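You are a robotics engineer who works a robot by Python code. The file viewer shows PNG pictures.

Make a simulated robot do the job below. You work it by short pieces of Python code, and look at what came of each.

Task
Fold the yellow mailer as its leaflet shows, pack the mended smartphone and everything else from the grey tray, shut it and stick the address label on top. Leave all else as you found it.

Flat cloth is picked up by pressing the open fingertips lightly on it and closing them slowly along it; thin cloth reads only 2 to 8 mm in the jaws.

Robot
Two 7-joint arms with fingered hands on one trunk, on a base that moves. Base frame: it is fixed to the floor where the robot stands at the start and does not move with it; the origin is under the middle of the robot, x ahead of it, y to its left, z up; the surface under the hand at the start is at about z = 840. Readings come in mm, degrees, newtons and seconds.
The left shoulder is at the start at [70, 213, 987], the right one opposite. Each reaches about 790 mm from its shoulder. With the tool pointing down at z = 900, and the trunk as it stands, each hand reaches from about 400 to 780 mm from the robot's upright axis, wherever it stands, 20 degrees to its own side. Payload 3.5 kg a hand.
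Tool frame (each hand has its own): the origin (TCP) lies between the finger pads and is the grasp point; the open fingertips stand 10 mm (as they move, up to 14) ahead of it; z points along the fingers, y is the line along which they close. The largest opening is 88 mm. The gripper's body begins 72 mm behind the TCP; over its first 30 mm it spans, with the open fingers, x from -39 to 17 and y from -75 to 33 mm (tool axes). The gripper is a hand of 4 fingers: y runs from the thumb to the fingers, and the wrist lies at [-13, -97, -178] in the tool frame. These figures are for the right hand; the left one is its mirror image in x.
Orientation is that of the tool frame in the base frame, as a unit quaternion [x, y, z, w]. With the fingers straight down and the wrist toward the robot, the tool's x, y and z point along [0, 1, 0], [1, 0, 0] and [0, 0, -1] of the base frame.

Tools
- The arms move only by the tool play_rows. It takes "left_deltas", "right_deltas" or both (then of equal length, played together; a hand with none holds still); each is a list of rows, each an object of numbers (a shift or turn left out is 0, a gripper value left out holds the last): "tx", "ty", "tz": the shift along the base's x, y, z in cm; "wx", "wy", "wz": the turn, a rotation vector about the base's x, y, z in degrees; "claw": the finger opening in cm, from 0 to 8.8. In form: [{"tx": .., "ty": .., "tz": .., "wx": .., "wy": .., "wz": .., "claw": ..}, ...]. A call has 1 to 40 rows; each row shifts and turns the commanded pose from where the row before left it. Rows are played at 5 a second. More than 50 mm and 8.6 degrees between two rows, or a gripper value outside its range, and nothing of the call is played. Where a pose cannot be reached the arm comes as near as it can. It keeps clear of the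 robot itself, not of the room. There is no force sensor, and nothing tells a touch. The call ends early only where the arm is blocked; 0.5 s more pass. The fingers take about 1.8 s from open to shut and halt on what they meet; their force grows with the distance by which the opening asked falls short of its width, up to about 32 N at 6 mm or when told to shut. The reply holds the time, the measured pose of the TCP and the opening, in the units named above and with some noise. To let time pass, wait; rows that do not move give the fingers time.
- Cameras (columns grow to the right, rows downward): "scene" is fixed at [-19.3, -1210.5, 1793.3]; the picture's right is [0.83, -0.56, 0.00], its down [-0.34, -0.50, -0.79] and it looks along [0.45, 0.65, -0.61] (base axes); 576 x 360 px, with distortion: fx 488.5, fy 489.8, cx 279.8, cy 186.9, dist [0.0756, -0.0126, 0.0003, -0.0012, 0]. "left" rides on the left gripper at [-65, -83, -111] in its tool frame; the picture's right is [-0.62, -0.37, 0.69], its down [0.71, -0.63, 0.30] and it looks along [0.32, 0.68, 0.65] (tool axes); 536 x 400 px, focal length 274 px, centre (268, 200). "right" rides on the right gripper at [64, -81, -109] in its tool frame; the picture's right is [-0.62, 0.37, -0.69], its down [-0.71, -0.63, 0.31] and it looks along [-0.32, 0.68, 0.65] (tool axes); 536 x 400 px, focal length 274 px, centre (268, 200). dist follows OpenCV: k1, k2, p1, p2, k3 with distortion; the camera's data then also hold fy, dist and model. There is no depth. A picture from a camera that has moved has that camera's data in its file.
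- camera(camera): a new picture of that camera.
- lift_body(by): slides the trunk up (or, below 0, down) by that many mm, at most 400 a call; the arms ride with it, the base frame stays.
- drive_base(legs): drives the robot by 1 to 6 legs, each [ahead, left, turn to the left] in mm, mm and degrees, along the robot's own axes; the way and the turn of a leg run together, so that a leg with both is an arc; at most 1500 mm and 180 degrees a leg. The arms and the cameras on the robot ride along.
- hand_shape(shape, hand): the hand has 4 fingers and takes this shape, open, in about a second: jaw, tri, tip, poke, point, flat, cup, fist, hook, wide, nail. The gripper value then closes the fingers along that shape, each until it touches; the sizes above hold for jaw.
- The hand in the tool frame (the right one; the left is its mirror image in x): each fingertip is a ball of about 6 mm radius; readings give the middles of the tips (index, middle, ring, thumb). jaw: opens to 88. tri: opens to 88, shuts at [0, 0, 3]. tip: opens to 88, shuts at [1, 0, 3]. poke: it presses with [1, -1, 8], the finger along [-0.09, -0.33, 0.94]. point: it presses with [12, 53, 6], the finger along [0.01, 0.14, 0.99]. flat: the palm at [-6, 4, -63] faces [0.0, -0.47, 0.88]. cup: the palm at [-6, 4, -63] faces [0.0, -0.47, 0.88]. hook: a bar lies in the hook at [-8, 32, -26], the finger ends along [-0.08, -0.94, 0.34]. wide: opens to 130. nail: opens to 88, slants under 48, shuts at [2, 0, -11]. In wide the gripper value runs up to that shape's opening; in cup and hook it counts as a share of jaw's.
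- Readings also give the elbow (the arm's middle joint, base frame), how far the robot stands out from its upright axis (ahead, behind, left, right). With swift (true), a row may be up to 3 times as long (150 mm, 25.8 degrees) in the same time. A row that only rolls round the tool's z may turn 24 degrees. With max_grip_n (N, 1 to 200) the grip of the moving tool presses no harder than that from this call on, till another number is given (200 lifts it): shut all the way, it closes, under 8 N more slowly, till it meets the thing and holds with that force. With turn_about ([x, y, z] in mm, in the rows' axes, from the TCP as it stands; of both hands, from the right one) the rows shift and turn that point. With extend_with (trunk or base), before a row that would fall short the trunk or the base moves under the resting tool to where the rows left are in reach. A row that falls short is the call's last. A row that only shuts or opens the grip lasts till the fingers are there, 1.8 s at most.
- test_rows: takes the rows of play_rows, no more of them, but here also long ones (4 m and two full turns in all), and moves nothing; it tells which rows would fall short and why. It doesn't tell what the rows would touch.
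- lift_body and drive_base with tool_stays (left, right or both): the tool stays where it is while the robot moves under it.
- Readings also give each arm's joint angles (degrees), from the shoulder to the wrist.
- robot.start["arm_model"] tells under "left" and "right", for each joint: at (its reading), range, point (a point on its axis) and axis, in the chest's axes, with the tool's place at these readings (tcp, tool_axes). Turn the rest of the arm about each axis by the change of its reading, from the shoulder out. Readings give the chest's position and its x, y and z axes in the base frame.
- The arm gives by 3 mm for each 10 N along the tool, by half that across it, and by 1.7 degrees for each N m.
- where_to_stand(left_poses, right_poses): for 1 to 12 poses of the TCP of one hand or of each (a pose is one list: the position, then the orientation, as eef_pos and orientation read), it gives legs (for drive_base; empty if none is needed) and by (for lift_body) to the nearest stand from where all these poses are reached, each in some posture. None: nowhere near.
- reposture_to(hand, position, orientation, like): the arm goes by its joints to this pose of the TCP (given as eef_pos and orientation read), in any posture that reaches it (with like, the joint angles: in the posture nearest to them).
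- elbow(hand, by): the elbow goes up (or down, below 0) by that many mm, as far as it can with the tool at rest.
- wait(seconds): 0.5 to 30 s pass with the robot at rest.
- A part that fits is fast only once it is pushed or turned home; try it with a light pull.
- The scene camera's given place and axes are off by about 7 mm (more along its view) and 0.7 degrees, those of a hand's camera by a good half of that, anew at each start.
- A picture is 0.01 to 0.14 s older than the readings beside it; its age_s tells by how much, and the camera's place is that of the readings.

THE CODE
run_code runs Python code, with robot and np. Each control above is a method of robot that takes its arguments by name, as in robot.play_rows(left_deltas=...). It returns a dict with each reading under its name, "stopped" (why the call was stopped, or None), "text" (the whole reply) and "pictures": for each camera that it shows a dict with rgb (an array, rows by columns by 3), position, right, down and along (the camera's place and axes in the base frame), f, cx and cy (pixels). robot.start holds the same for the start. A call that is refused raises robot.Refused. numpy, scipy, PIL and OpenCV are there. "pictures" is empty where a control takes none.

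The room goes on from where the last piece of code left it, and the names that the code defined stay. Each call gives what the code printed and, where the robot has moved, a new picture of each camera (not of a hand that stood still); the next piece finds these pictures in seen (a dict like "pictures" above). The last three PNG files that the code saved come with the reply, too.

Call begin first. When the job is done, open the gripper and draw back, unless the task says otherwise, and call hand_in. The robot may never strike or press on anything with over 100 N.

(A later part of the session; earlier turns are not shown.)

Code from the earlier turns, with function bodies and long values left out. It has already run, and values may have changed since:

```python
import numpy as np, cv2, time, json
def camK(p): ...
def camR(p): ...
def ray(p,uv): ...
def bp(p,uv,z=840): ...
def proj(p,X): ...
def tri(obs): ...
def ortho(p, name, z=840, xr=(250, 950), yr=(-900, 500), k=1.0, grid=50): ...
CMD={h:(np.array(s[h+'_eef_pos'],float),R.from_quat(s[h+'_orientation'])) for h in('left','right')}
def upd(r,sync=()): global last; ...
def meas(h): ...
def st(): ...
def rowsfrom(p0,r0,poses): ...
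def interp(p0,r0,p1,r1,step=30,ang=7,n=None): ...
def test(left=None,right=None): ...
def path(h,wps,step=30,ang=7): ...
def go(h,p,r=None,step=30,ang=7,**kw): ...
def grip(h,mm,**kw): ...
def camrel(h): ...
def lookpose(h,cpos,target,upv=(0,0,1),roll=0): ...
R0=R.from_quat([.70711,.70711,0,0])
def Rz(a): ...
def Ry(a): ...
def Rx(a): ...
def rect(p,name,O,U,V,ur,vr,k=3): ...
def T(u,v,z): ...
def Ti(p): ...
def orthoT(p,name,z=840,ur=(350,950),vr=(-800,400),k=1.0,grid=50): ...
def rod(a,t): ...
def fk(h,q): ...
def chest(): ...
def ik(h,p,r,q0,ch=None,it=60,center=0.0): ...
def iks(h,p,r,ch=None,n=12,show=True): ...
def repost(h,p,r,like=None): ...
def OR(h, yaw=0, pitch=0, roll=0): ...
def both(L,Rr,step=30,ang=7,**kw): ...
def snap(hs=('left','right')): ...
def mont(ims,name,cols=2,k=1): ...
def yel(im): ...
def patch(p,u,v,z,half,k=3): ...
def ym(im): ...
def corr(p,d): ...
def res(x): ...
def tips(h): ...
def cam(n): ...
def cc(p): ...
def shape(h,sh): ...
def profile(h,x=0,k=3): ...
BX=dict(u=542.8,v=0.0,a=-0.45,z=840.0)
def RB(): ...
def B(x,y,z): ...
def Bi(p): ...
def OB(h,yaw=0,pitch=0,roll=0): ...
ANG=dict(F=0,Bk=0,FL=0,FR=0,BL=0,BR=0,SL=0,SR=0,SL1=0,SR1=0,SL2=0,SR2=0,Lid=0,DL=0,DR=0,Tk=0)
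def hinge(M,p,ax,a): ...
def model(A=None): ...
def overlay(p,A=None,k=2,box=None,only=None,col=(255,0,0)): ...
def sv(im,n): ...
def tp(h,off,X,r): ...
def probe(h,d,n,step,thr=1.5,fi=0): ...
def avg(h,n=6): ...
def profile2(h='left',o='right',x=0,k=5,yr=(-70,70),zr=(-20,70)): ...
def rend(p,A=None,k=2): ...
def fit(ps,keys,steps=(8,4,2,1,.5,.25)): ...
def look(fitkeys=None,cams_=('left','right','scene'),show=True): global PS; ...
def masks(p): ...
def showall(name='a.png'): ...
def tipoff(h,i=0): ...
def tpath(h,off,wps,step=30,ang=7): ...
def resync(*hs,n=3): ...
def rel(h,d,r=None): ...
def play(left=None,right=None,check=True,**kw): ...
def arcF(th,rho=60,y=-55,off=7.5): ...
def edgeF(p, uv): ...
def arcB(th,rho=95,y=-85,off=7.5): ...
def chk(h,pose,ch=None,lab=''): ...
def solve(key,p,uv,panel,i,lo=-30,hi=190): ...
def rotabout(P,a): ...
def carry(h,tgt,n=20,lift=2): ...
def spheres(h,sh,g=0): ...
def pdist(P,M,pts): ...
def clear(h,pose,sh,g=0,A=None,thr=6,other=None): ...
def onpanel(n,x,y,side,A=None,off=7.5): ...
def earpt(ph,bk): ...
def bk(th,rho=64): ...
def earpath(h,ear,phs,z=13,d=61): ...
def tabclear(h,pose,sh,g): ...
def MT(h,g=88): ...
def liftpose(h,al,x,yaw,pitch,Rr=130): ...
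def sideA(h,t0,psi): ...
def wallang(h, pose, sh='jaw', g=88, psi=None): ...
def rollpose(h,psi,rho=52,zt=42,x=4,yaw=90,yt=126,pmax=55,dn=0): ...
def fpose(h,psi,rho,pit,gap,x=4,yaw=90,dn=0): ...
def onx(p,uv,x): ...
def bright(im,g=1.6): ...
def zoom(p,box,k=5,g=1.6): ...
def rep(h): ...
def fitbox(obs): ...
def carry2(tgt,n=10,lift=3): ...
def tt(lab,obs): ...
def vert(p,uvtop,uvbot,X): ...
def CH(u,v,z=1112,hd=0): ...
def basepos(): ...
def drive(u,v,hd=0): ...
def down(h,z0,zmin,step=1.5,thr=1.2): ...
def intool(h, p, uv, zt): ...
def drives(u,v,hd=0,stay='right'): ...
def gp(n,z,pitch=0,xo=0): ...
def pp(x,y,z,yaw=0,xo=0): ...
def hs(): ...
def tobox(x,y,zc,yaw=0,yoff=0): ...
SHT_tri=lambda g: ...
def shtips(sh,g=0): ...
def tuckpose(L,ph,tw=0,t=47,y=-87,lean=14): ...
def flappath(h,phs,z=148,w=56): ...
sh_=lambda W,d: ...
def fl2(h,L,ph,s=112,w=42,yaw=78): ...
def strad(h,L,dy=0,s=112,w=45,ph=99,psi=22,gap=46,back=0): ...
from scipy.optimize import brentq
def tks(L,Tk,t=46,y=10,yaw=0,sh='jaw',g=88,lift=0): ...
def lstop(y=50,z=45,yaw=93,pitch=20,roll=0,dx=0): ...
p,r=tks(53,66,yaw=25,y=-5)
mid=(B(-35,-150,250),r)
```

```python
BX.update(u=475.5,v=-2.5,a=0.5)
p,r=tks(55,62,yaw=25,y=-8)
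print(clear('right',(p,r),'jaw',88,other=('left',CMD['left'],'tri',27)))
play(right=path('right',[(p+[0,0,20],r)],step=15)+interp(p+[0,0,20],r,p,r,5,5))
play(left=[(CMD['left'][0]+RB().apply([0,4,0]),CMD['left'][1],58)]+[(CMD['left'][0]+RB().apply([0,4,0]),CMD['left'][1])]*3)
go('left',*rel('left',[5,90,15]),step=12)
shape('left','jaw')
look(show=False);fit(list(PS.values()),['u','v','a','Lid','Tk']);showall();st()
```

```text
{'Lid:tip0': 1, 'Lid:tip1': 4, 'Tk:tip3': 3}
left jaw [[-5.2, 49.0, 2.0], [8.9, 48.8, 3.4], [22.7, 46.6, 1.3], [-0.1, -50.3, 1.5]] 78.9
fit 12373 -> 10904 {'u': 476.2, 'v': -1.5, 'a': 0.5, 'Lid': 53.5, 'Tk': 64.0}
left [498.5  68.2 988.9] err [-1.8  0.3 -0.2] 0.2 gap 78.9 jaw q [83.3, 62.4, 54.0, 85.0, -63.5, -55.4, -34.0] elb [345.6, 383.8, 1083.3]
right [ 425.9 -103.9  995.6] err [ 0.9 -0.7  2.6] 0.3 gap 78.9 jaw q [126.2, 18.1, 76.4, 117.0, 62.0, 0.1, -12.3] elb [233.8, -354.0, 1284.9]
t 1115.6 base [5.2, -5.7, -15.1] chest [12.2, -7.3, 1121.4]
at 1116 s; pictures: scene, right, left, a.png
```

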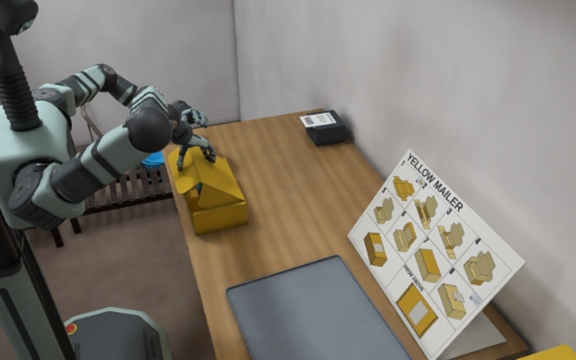

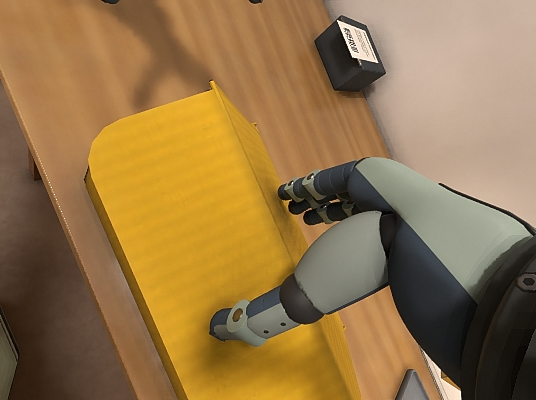

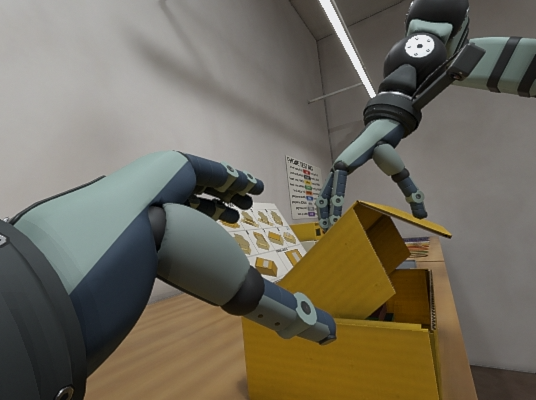

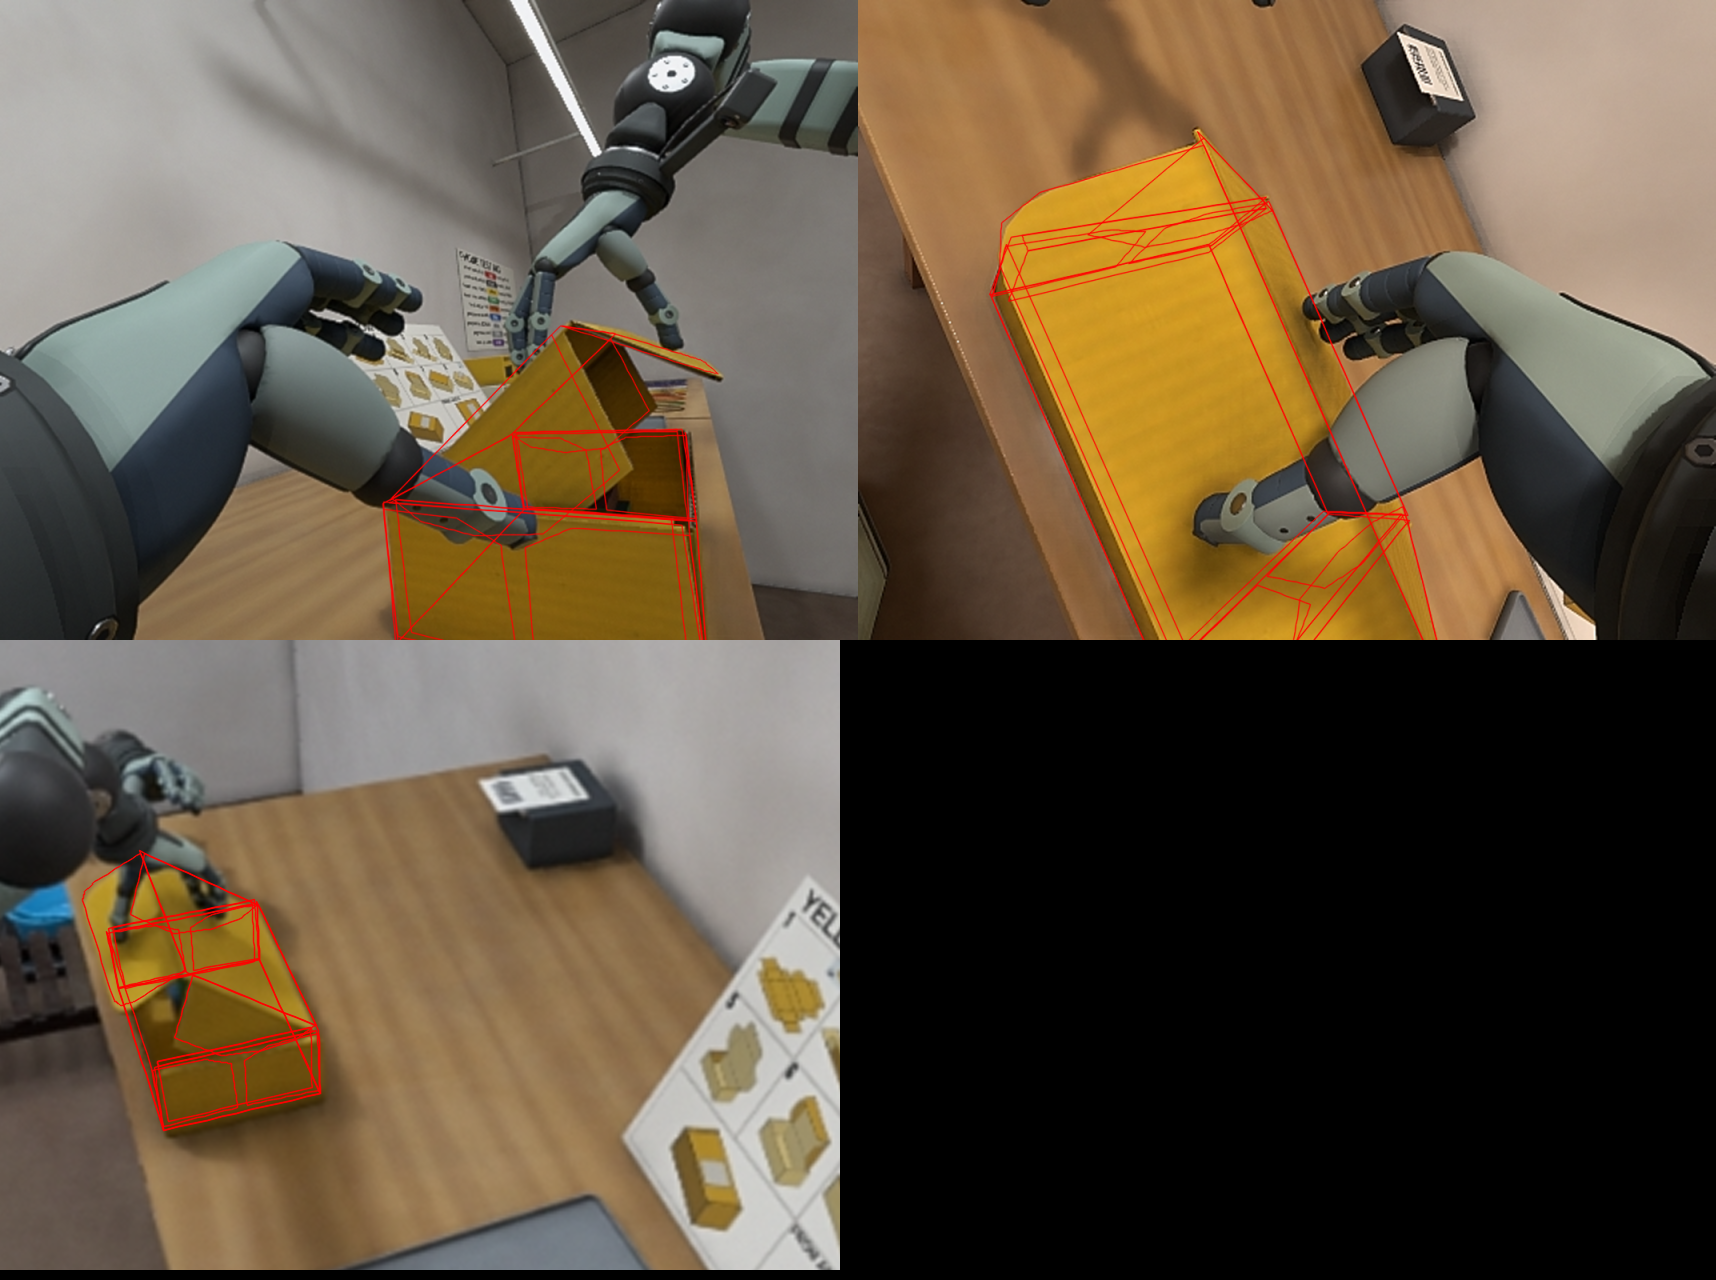

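```python
def tk2(seq,yaw=25,y=-8,t=46,step=4):
    play(right=path('right',[tks(L,Tk,t=t,yaw=yaw,y=y) for L,Tk in seq],step=step,ang=2))
def side(keys=['u','Lid','Tk'],box=(200,130,500,400)):
    look(show=False);fit(list(PS.values()),keys)
    sv(np.hstack([overlay(PS['left'],k=3,box=box,only=['Lid','Tk','F','Bk'])[:800],overlay(PS['right'],k=2,only=['Lid','Tk','F','Bk'])[:,:800]]),'a.png');rep('right')
tk2([(55,70),(55.5,80),(56,90)])
ANG.update(Lid=55,Tk=86);side()
```

```text
fit 16950 -> 13029 {'u': 482.0, 'Lid': 56.5, 'Tk': 84.0}
right [-32.6  13.5 138.2] err [1.1 0.3 1.6] gap 79.6 [39.3 26.4 14.1 -6.4]
at 1119 s; pictures: scene, right, left, a.png
```

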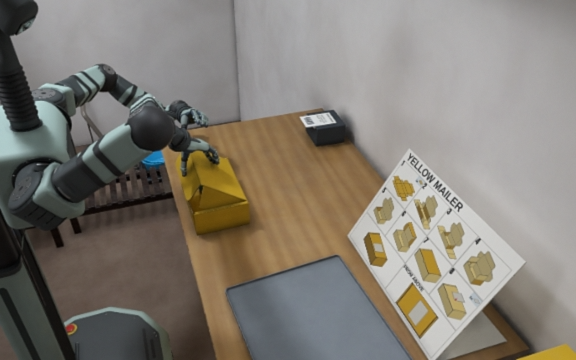

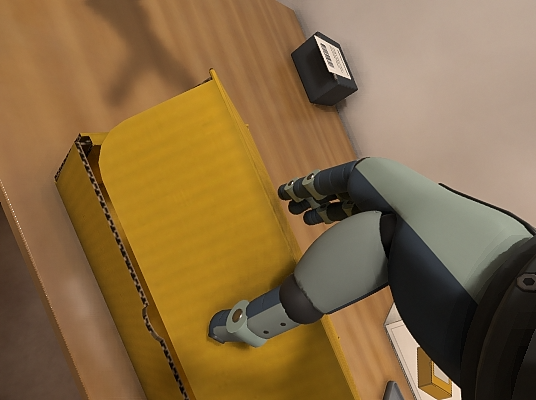

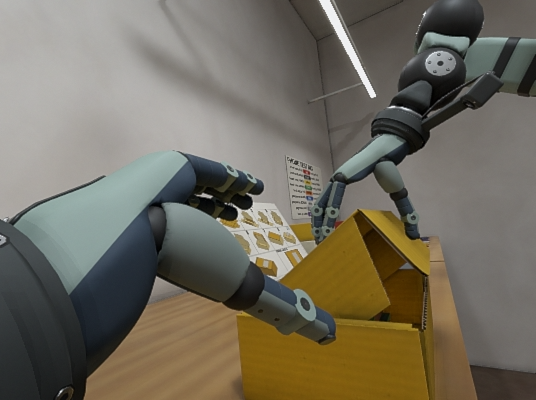

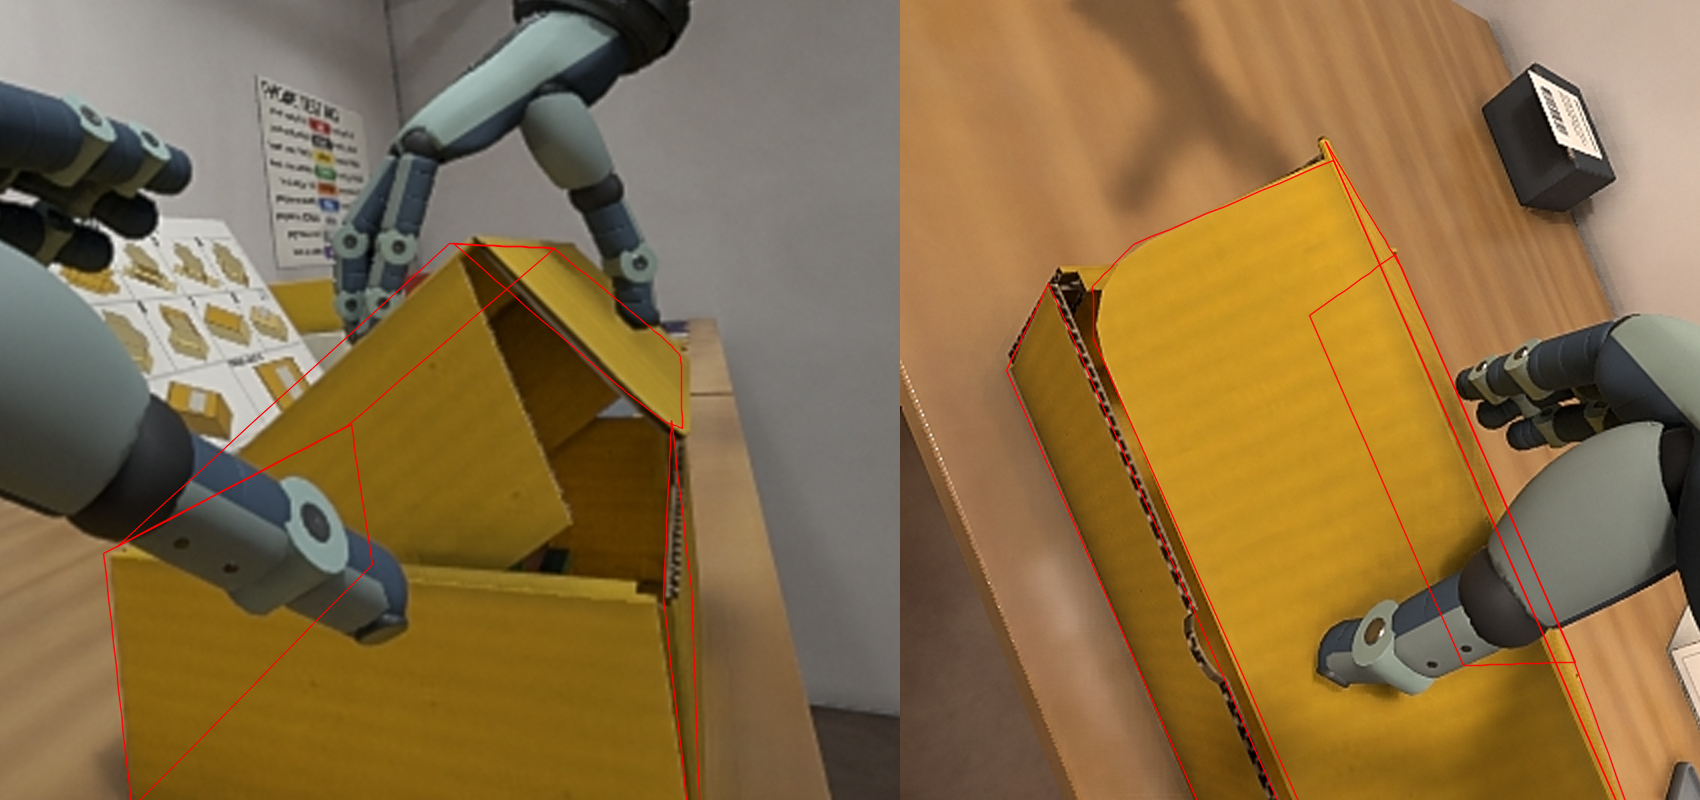

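```python
BX['u']=480.5
tk2([(57,92),(57,103)])
ANG.update(Lid=58,Tk=96);side(['u','a','Lid','Tk'])
```

```text
fit 26220 -> 12638 {'u': 494.5, 'a': 0.2, 'Lid': 60.0, 'Tk': 89.0}
right [-34.   12.2 130.4] err [ 0.7 -0.9  1.9] gap 79.6 [38.2 25.3 13.1 -8.9]
at 1123 s; pictures: scene, right, a.png
```

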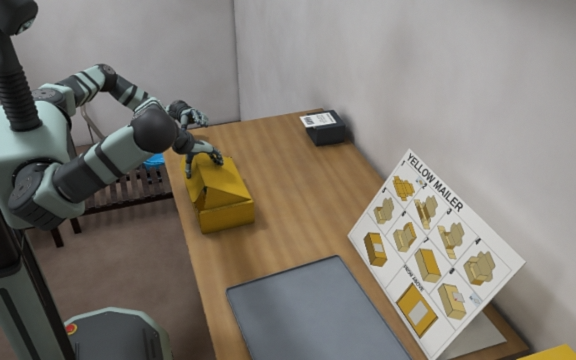

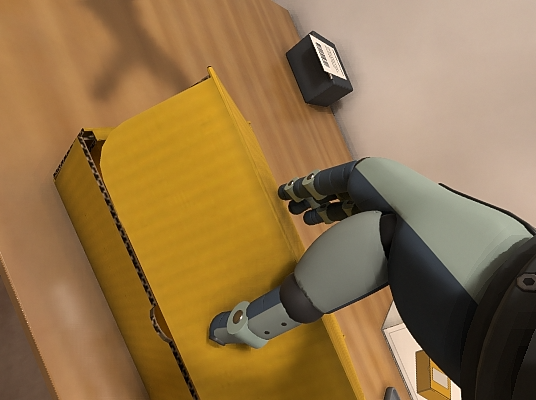

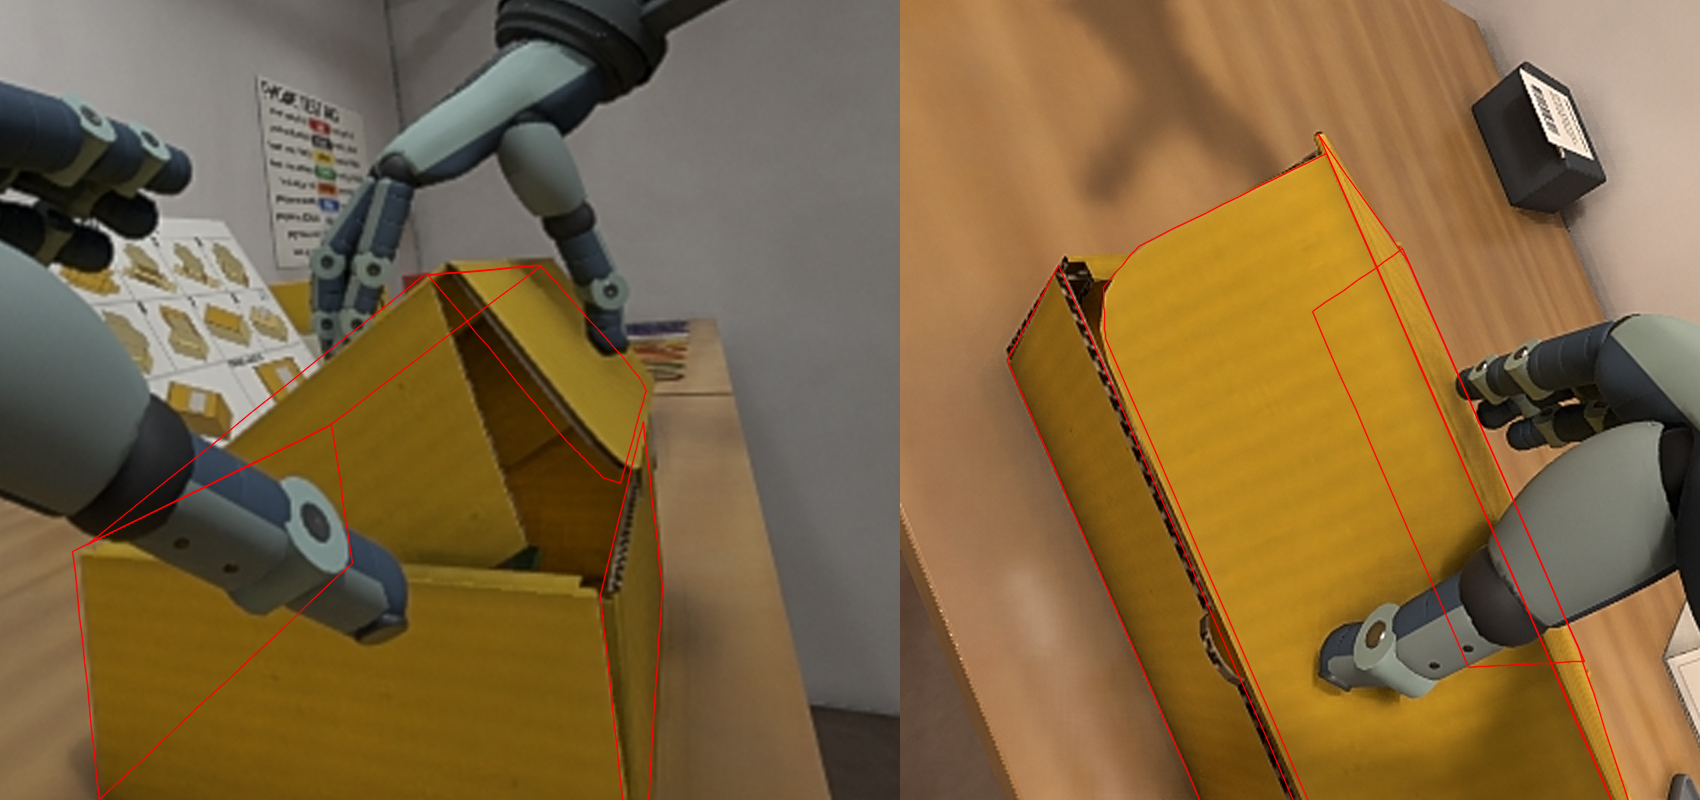

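```python
BX.update(u=493.5,a=0.3);ANG.update(Lid=60,Tk=87)
ps,xs,W=lstop(30,42,88,20,8,dx=8);print(xs,W,clear('left',ps,'jaw',88,other=('right',CMD['right'],'jaw',88)))
wps=[(B(60,230,150),CMD['left'][1]),(B(135,190,110),ps[1]),(ps[0]+RB().apply([20,0,25]),ps[1]),ps]
q=path('left',wps,step=20,ang=7)
for a in q[::2]:
    c=clear('left',a,'jaw',88,other=('right',CMD['right'],'jaw',88))
    if c: print(np.round(Bi(a[0])),c)
print(test(left=q[1::2]))
```

```text
[ 0.  13.9 28.2  3. ] [[ -4. -18.  57.]
 [ 10. -18.  55.]
 [ 24. -17.  56.]
 [ -2.  76.  23.]] {}
every row is in reach
left fingertips at the last pose, as now bent (base frame): [[562.0, -171.0, 899.0], [576.0, -174.0, 896.0], [589.0, -177.0, 897.0], [588.0, -80.0, 865.0]]
at 1125 s; pictures: scene
```

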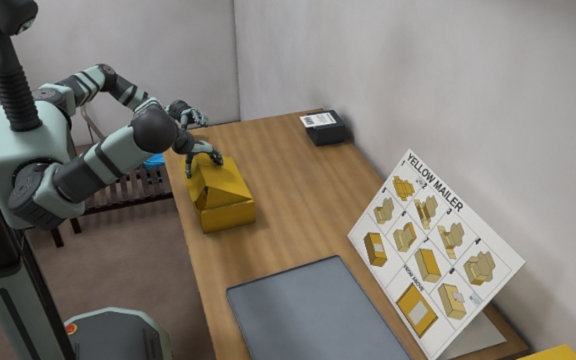

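```python
ps,xs,W=lstop(30,42,88,20,8,dx=16)
wps=[(B(60,230,150),CMD['left'][1]),(B(140,190,110),ps[1]),(ps[0]+RB().apply([15,0,25]),ps[1]),ps]
play(left=path('left',wps,step=20,ang=7))
look(['u','v','a','Lid','Tk']);rep('left');print(Bi(tips('left')))
```

```text
Traceback (most recent call last):
  File "code184", line 3, in <module>
    play(left=path('left',wps,step=20,ang=7))
    ~~~~^^^^^^^^^^^^^^^^^^^^^^^^^^^^^^^^^^^^^
  File "code31", line 12, in play
    raise RuntimeError('NOT PLAYED: '+t)
RuntimeError: NOT PLAYED: left hand would fall short: row 8, 9, 10, 11, 12, 13 (row 8: the arm would meet the robot's body; short by 12.0 mm and 7.0 degrees; another posture of the arm reaches the last pose; with extend_with the robot looks for a place from which the rows are in reach)
left fingertips at the last pose, as now bent (base frame): [[570.0, -173.0, 899.0], [583.0, -176.0, 896.0], [597.0, -180.0, 897.0], [596.0, -83.0, 865.0]]
at 1127 s; pictures: scene
```

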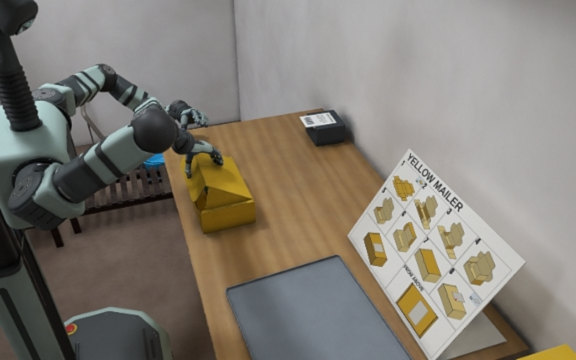

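```python
for roll in(8,3):
  ps,xs,W=lstop(30,42,88,20,roll,dx=16)
  for w1 in([(B(10,220,160),OB('left',75,25,-10)),(B(140,170,120),OB('left',75,18,0))],[(B(40,210,160),OB('left',65,30,-10)),(B(145,140,120),OB('left',75,18,0))]):
    wps=w1+[(ps[0]+RB().apply([15,0,25]),ps[1]),ps]
    q=path('left',wps,step=25,ang=7.5)
    print(roll,len(q),test(left=q)[:200])
    for a in q:
        c=clear('left',a,'jaw',88,other=('right',CMD['right'],'jaw',88))
        if c: print(np.round(Bi(a[0])),c)
```

```text
8 24 every row is in reach
left fingertips at the last pose, as now bent (base frame): [[570.0, -173.0, 899.0], [583.0, -176.0, 896.0], [597.0, -180.0, 897.0], [596.0, -82.0, 865.0]]
8 22 every row is in reach
left fingertips at the last pose, as now bent (base frame): [[571.0, -173.0, 899.0], [584.0, -176.0, 896.0], [598.0, -180.0, 897.0], [596.0, -82.0, 865.0]]
3 24 every row is in reach
left fingertips at the last pose, as now bent (base frame): [[569.0, -173.0, 898.0], [583.0, -176.0, 896.0], [597.0, -179.0, 899.0], [595.0, -82.0, 865.0]]
3 22 every row is in reach
left fingertips at the last pose, as now bent (base frame): [[570.0, -173.0, 898.0], [584.0, -176.0, 896.0], [598.0, -179.0, 899.0], [596.0, -82.0, 865.0]]
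at 1130 s; pictures: scene
```

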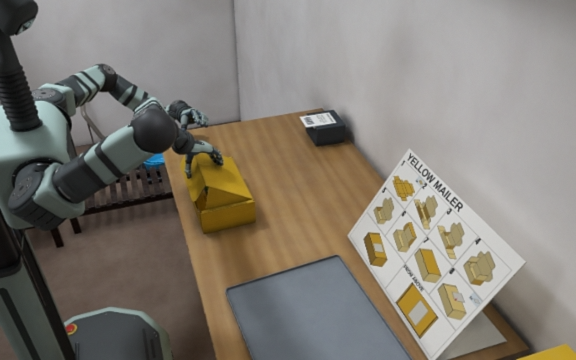

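```python
ps,xs,W=lstop(30,42,88,20,6,dx=18)
wps=[(B(10,220,160),OB('left',75,25,-10)),(B(145,170,120),OB('left',75,18,0)),(ps[0]+RB().apply([15,0,25]),ps[1]),ps]
play(left=path('left',wps,step=25,ang=7.5))
look(['u','v','a','Lid','Tk']);rep('left');print(Bi(tips('left')))
```

```text
fit 16380 -> 12020 {'u': 498.2, 'v': 0.2, 'a': 1.0, 'Lid': 60.5, 'Tk': 86.5}
left [102.8  25.1  43.8] err [-1.1 -1.8  1.8] gap 85.2 [-22.2 -21.6 -22.4  71.8]
[[ 98.9 -22.2  60. ]
 [113.8 -21.6  56.2]
 [126.4 -22.4  58.7]
 [101.4  71.8  25. ]]
at 1137 s; pictures: scene, left, a.png
```

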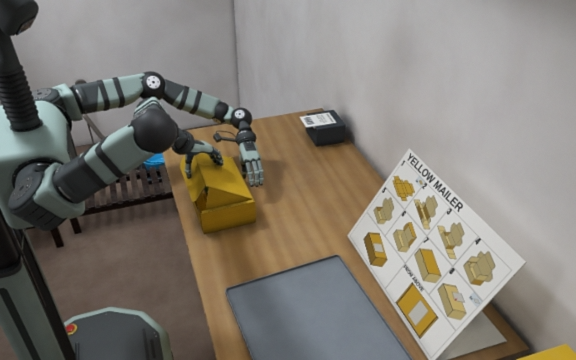

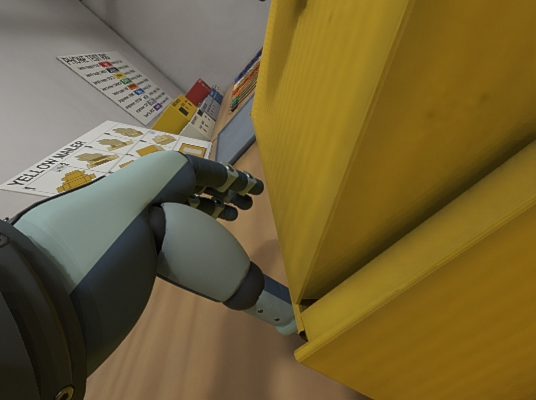

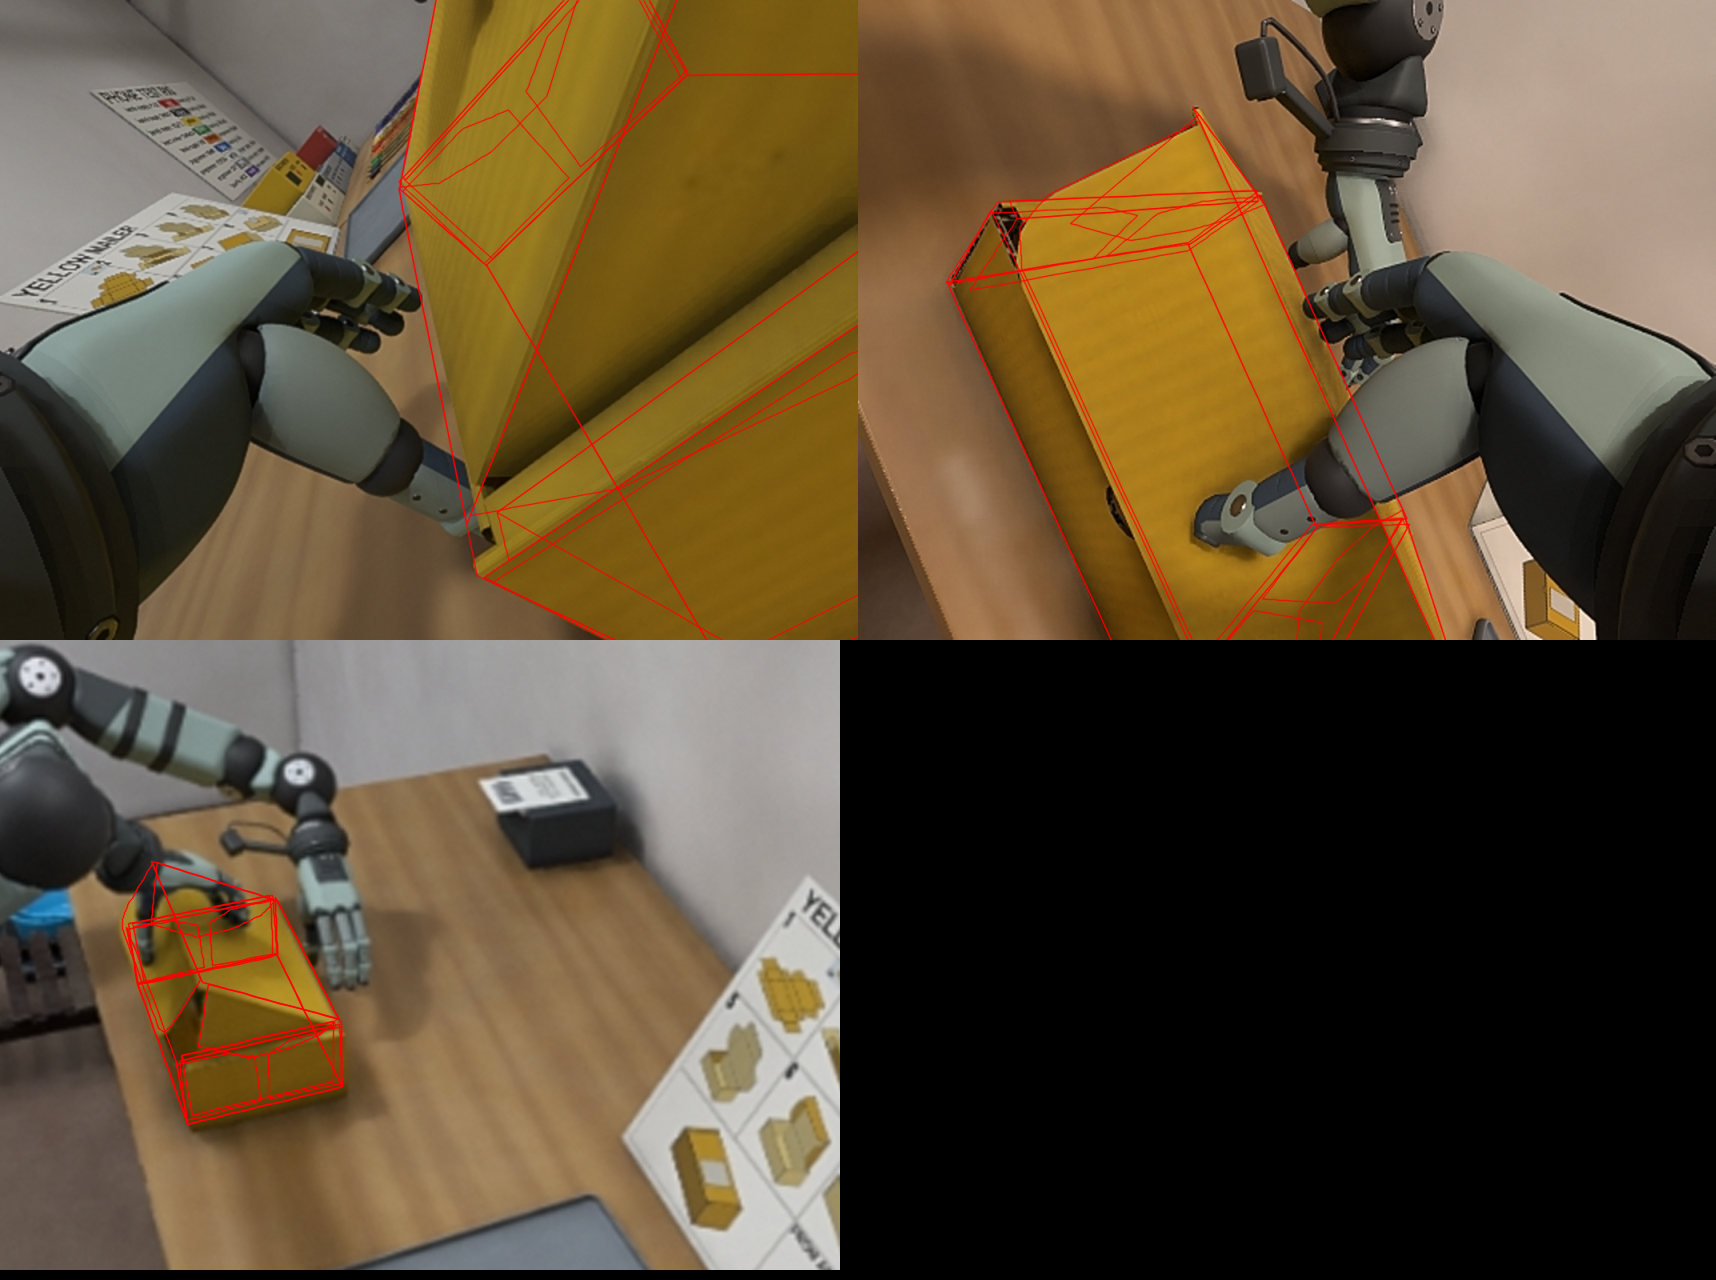

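```python
BX.update(u=497,v=-1,a=0.6)
go('left',*rel('left',[-15,0,0]),step=4)
tk2([(59,92),(58,104)],step=3)
ANG.update(Lid=59,Tk=100)
look(['u','a','Lid','Tk']);rep('left');rep('right');print(Bi(tips('left')),Bi(tips('right')))
```

```text
fit 16778 -> 14232 {'u': 501.0, 'a': 0.5, 'Lid': 58.5, 'Tk': 99.5}
left [84.  27.8 42.6] err [-1.9 -1.3  0.6] gap 84.1 [-18.1 -18.8 -19.5  74.5]
right [-24.5  12.6 129.8] err [ 0.3 -0.5  3.5] gap 77.3 [37.6 25.4 13.1 -8.1]
[[ 80.3 -18.1  57.6]
 [ 95.4 -18.8  54.9]
 [108.1 -19.5  57.4]
 [ 82.1  74.5  23.9]] [[ 17.1  37.6 130.7]
 [ 25.3  25.4 129.4]
 [ 31.7  13.1 133.6]
 [-71.1  -8.1 127.2]]
at 1142 s; pictures: scene, right, left, a.png
```

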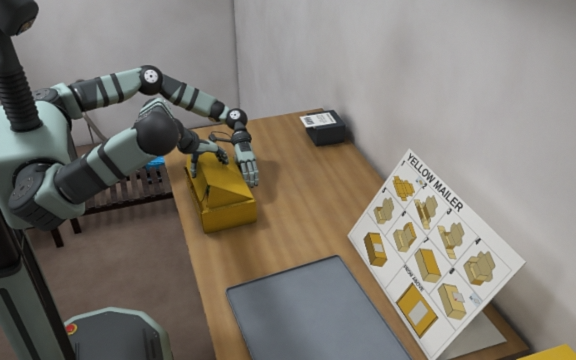

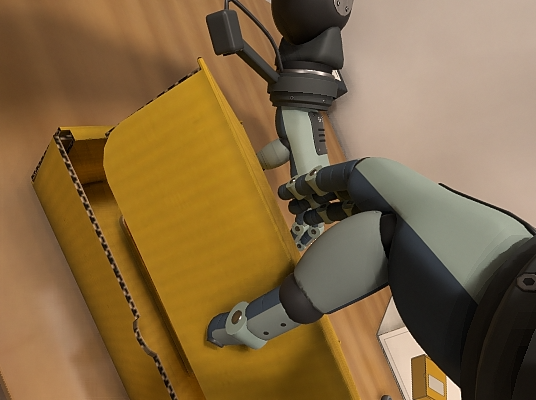

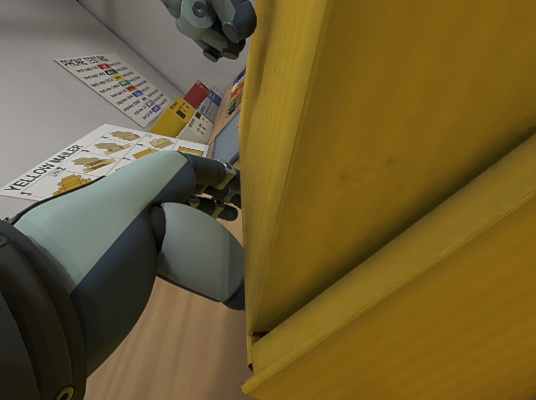

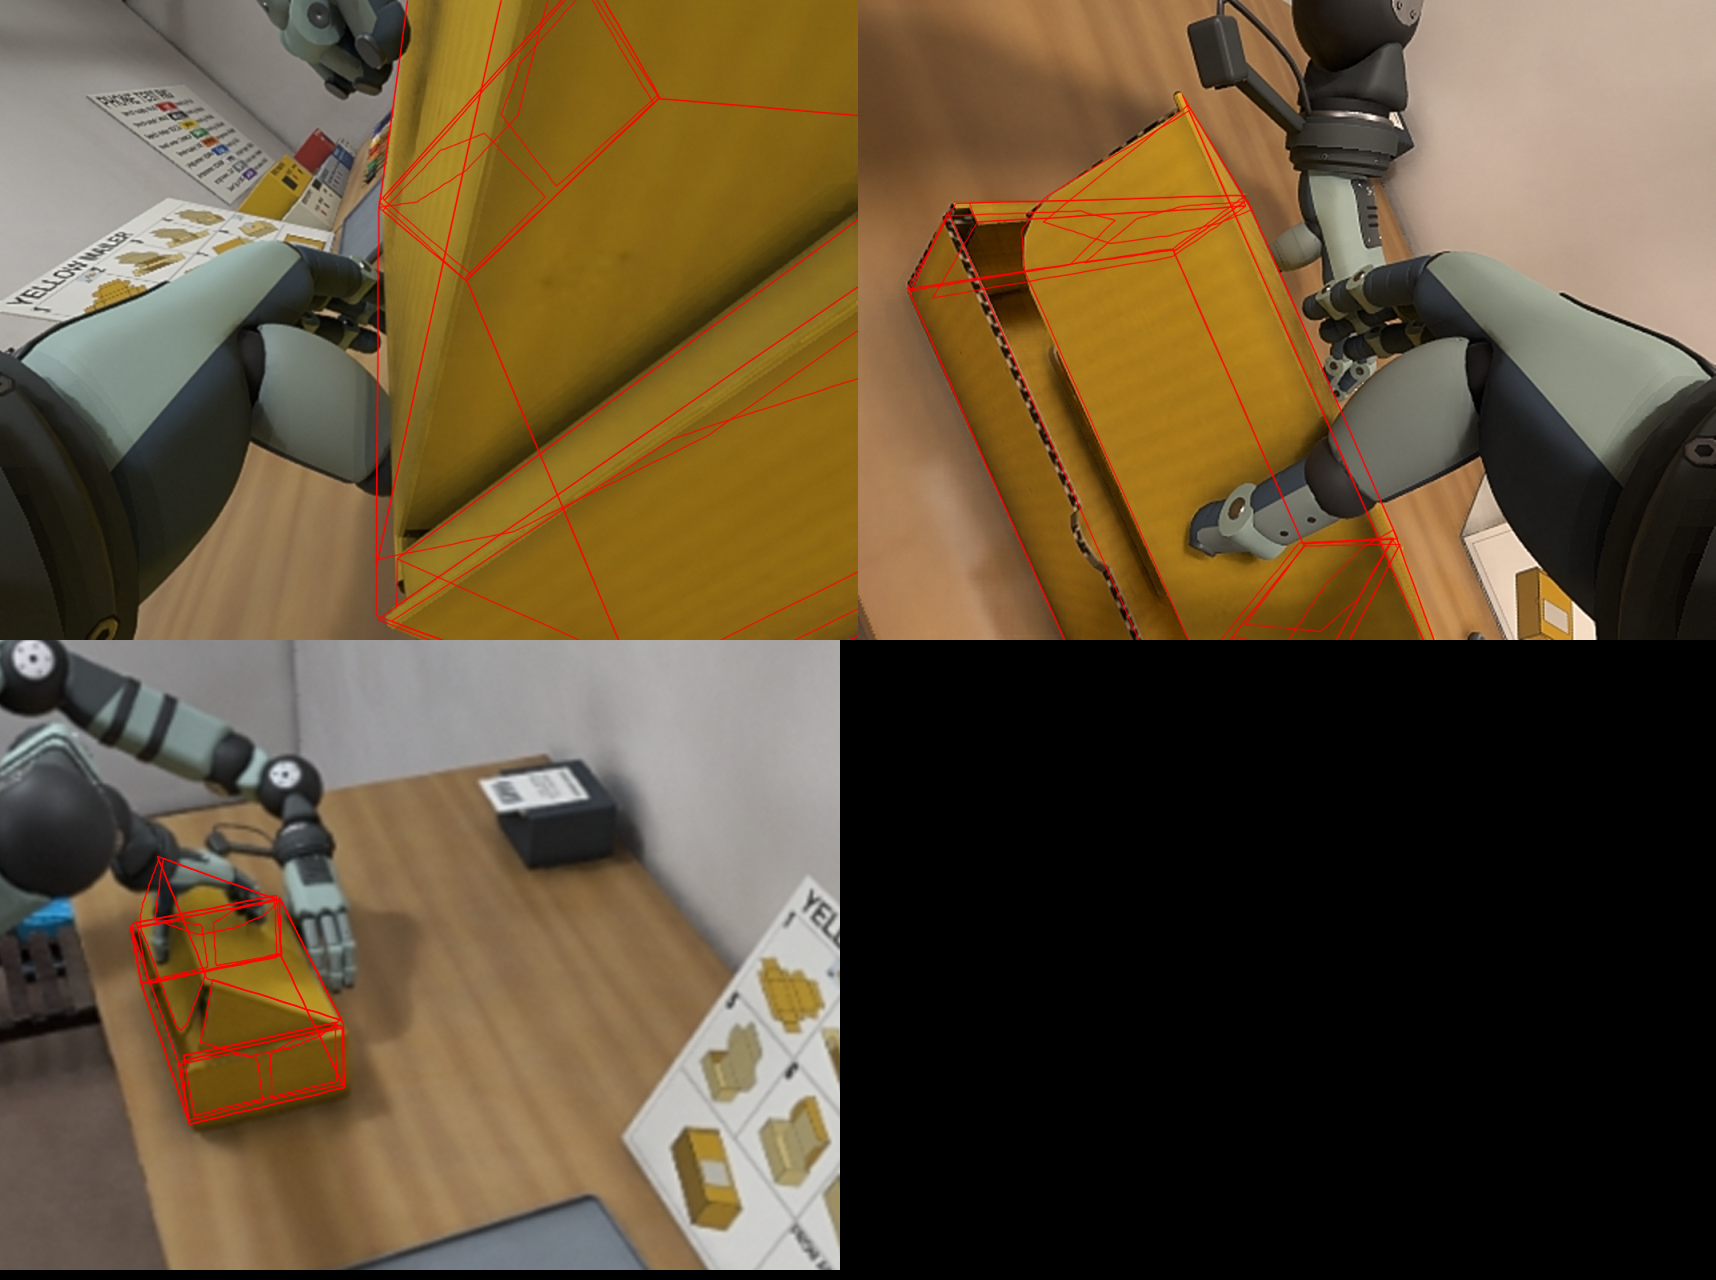

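```python
BX.update(u=499,v=-1,a=0.5)
tk2([(60,104.5),(65,104.5)],step=3)
ANG.update(Lid=64,Tk=102)
look(show=False);b0=dict(BX);fit(list(PS.values()),['u','Lid','Tk']);BX.update(b0)
sv(np.hstack([zoom(PS['right'],(0,40,300,400),k=3,g=1.3),cv2.resize(zoom(PS['scene'],(160,130,280,250),k=9,g=1.2),(1080,1080))]),'a.png');rep('right')
```

```text
fit 15271 -> 14752 {'u': 498.5, 'Lid': 65.5, 'Tk': 105.0}
right [-25.2  12.2 114.6] err [ 0.3 -0.9  1.1] gap 77.3 [37.3 25.2 12.9 -7.8]
at 1146 s; pictures: scene, right, a.png
```

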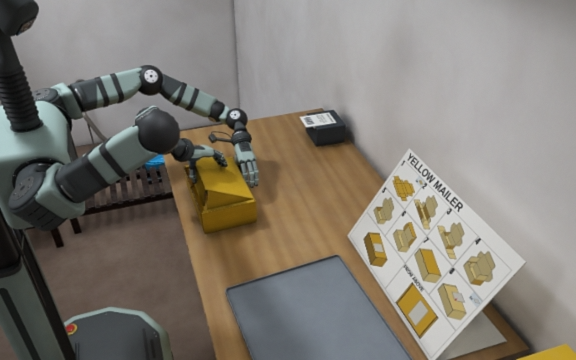

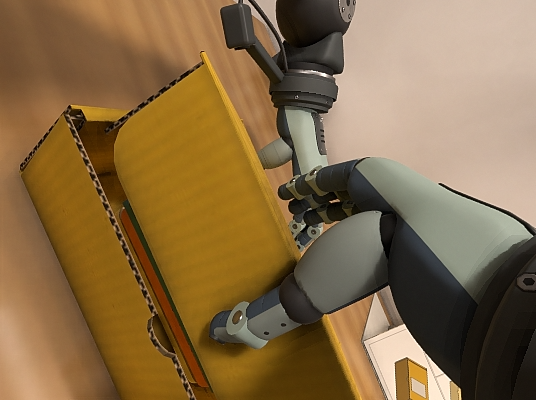

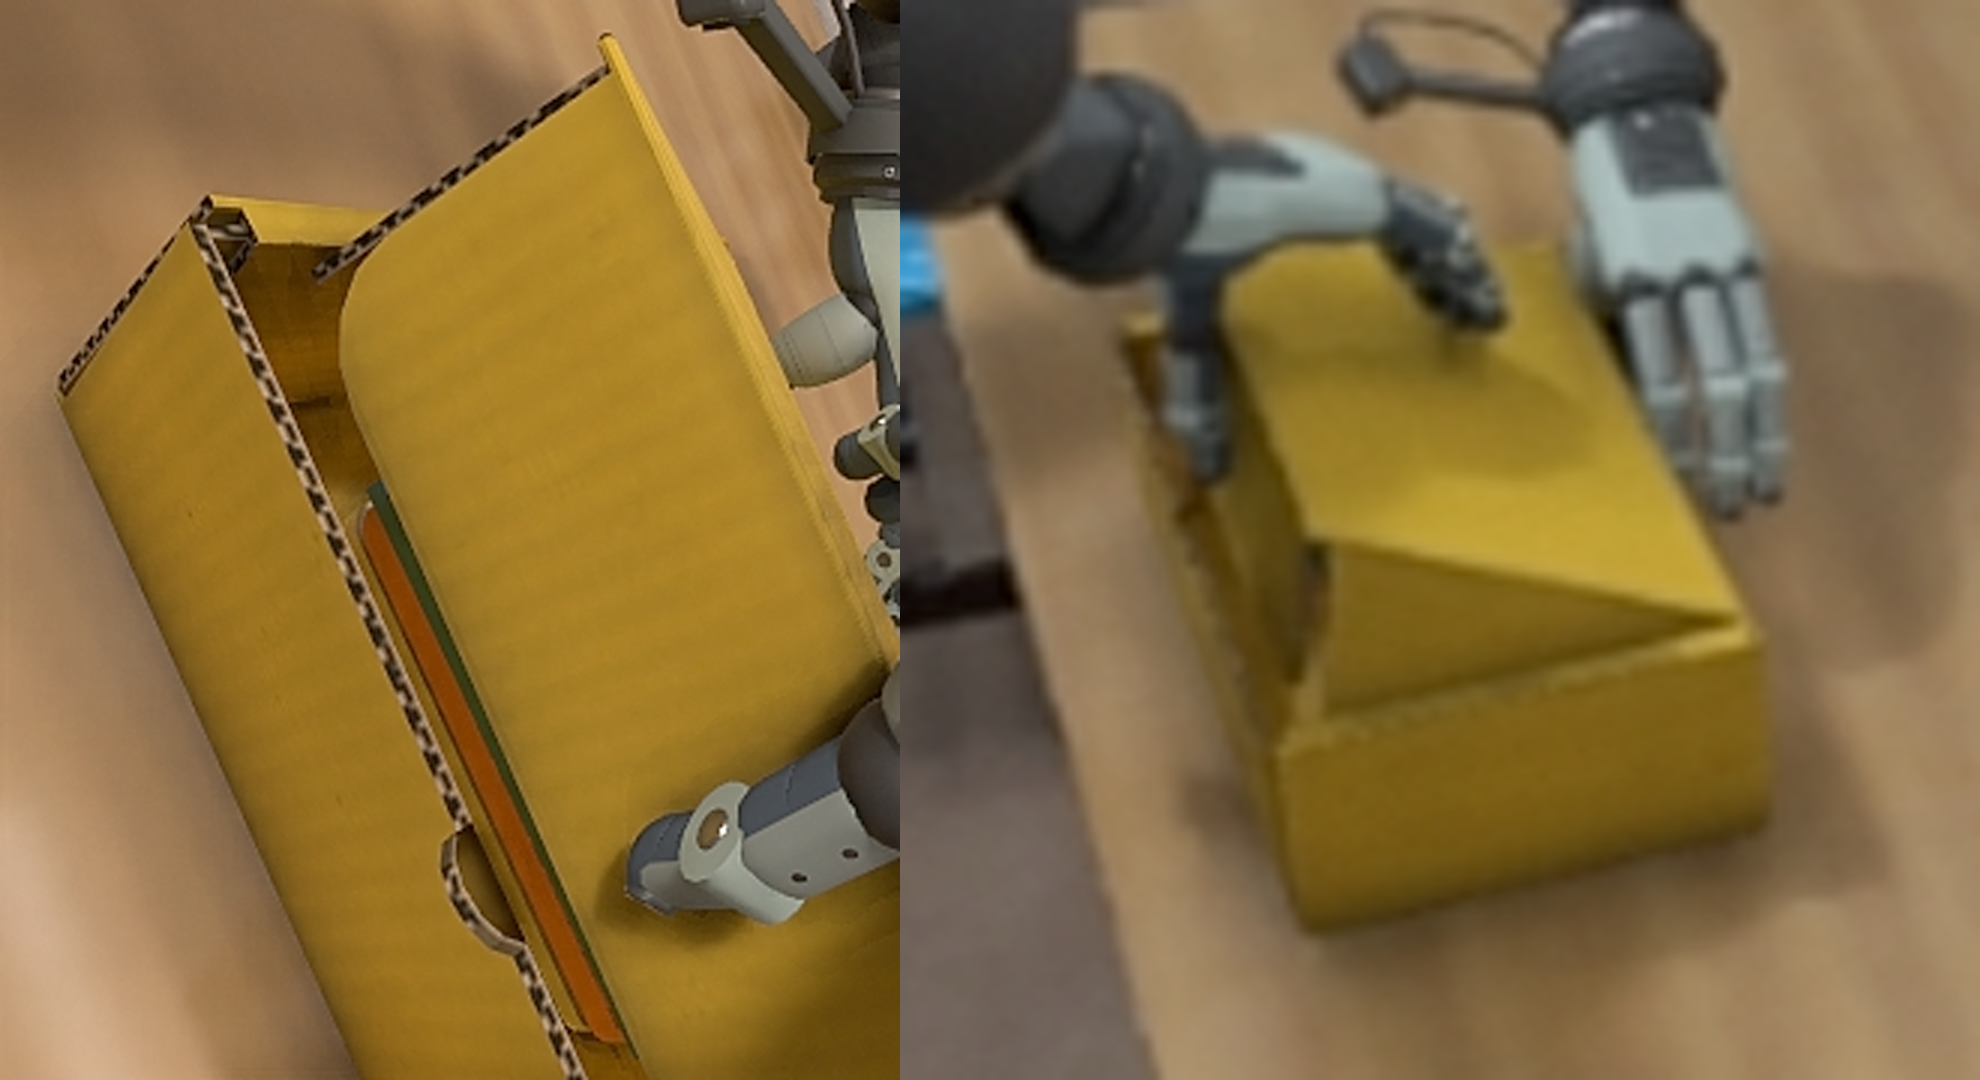

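```python
tk2([(69,104)],step=3,t=43)
tk2([(73,102)],step=3,t=37)
ANG.update(Lid=73,Tk=102)
def tkx(L,x,z,y=-8,yaw=25,lift=0):
    A={'Lid':L};X=B(x,y,z)
    M=model(A)['Lid'][0];n=-M[:3,2];o=(M@[200,0,2,1])[:3]
    tp_=np.array(shtips('jaw',88),float)
    def pose(th):
        r=RB()*Ry(-th)*Rz(yaw)*R0;return tp('right',tp_[3],X,r)
    def f(th):
        p,r=pose(th);return ((Bi(p+r.apply(tp_[:3]))-o)@n).min()-7.5-lift
    return pose(brentq(f,-45,80))
look(show=False);b0=dict(BX);fit(list(PS.values()),['u','Lid','Tk']);BX.update(b0)
sv(np.hstack([zoom(PS['right'],(0,40,300,400),k=3,g=1.3),cv2.resize(zoom(PS['scene'],(160,130,280,250),k=9,g=1.2),(1080,1080))]),'a.png');rep('right');st()
print(Bi(tips('right')))
for L,x,z in((75,-85,97),(78,-105,92),(85,-108,78),(92,-108,66)):
    ps=tkx(L,x,z);print(L,np.round(Bi(ps[0]+ps[1].apply(np.array(shtips('jaw',88),float)))).tolist(),clear('right',ps,'jaw',88,A={'Lid':L,'Tk':90},other=('left',CMD['left'],'jaw',88)));chk('right',ps)
```

```text
fit 18151 -> 15438 {'u': 500.8, 'Lid': 67.5, 'Tk': 118.0}
right [-27.4  12.  105.7] err [ 1.  -1.1  2.8] gap 75.5 [37.5 24.9 12.6 -7.5]
left [ 572.4 -126.   882.6] err [-1.7 -2.1  0.1] 0.3 gap 83.7 jaw q [98.2, 17.2, 37.1, 56.8, -28.7, -52.3, -71.3] elb [428.4, 177.3, 1138.3]
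right [ 458.2 -111.6  946.2] err [ 0.7 -1.3  2.8] 0.2 gap 75.5 jaw q [121.2, 12.6, 68.0, 123.6, 60.7, 31.3, -7.7] elb [261.8, -334.1, 1261.7]
t 1150.4 base [5.2, -5.7, -15.1] chest [12.0, -5.9, 1120.2]
[[ 16.   37.5 113.9]
 [ 21.8  24.9 112.7]
 [ 27.6  12.6 117.8]
 [-69.8  -7.5  96. ]]
75 [[3.0, 39.0, 110.0], [8.0, 26.0, 111.0], [14.0, 13.0, 115.0], [-85.0, -8.0, 97.0]] {'Lid:tip0': 0, 'Lid:tip1': 3}
 right [([134, 7, 57, 125, 46, 23, -3], 19, [307, -227, 1311])]
78 [[-19.0, 39.0, 111.0], [-13.0, 26.0, 112.0], [-8.0, 13.0, 117.0], [-105.0, -8.0, 92.0]] {'Lid:tip0': 1, 'Lid:tip1': 3}
 right [([132, 5, 61, 131, 56, 30, 6], 13, [312, -216, 1306])]
85 [[-22.0, 39.0, 99.0], [-16.0, 26.0, 100.0], [-11.0, 13.0, 105.0], [-108.0, -8.0, 78.0]] {'Lid:tip0': 0, 'Lid:tip1': 3}
 right [([130, 3, 60, 132, 58, 34, 9], 12, [319, -205, 1297])]
92 [[-22.0, 39.0, 86.0], [-16.0, 26.0, 88.0], [-11.0, 13.0, 92.0], [-108.0, -8.0, 66.0]] {'Lid:tip0': 1, 'Lid:tip1': 2}
 right [([128, 3, 59, 131, 58, 36, 8], 13, [326, -202, 1287])]
at 1151 s; pictures: scene, right, a.png
```

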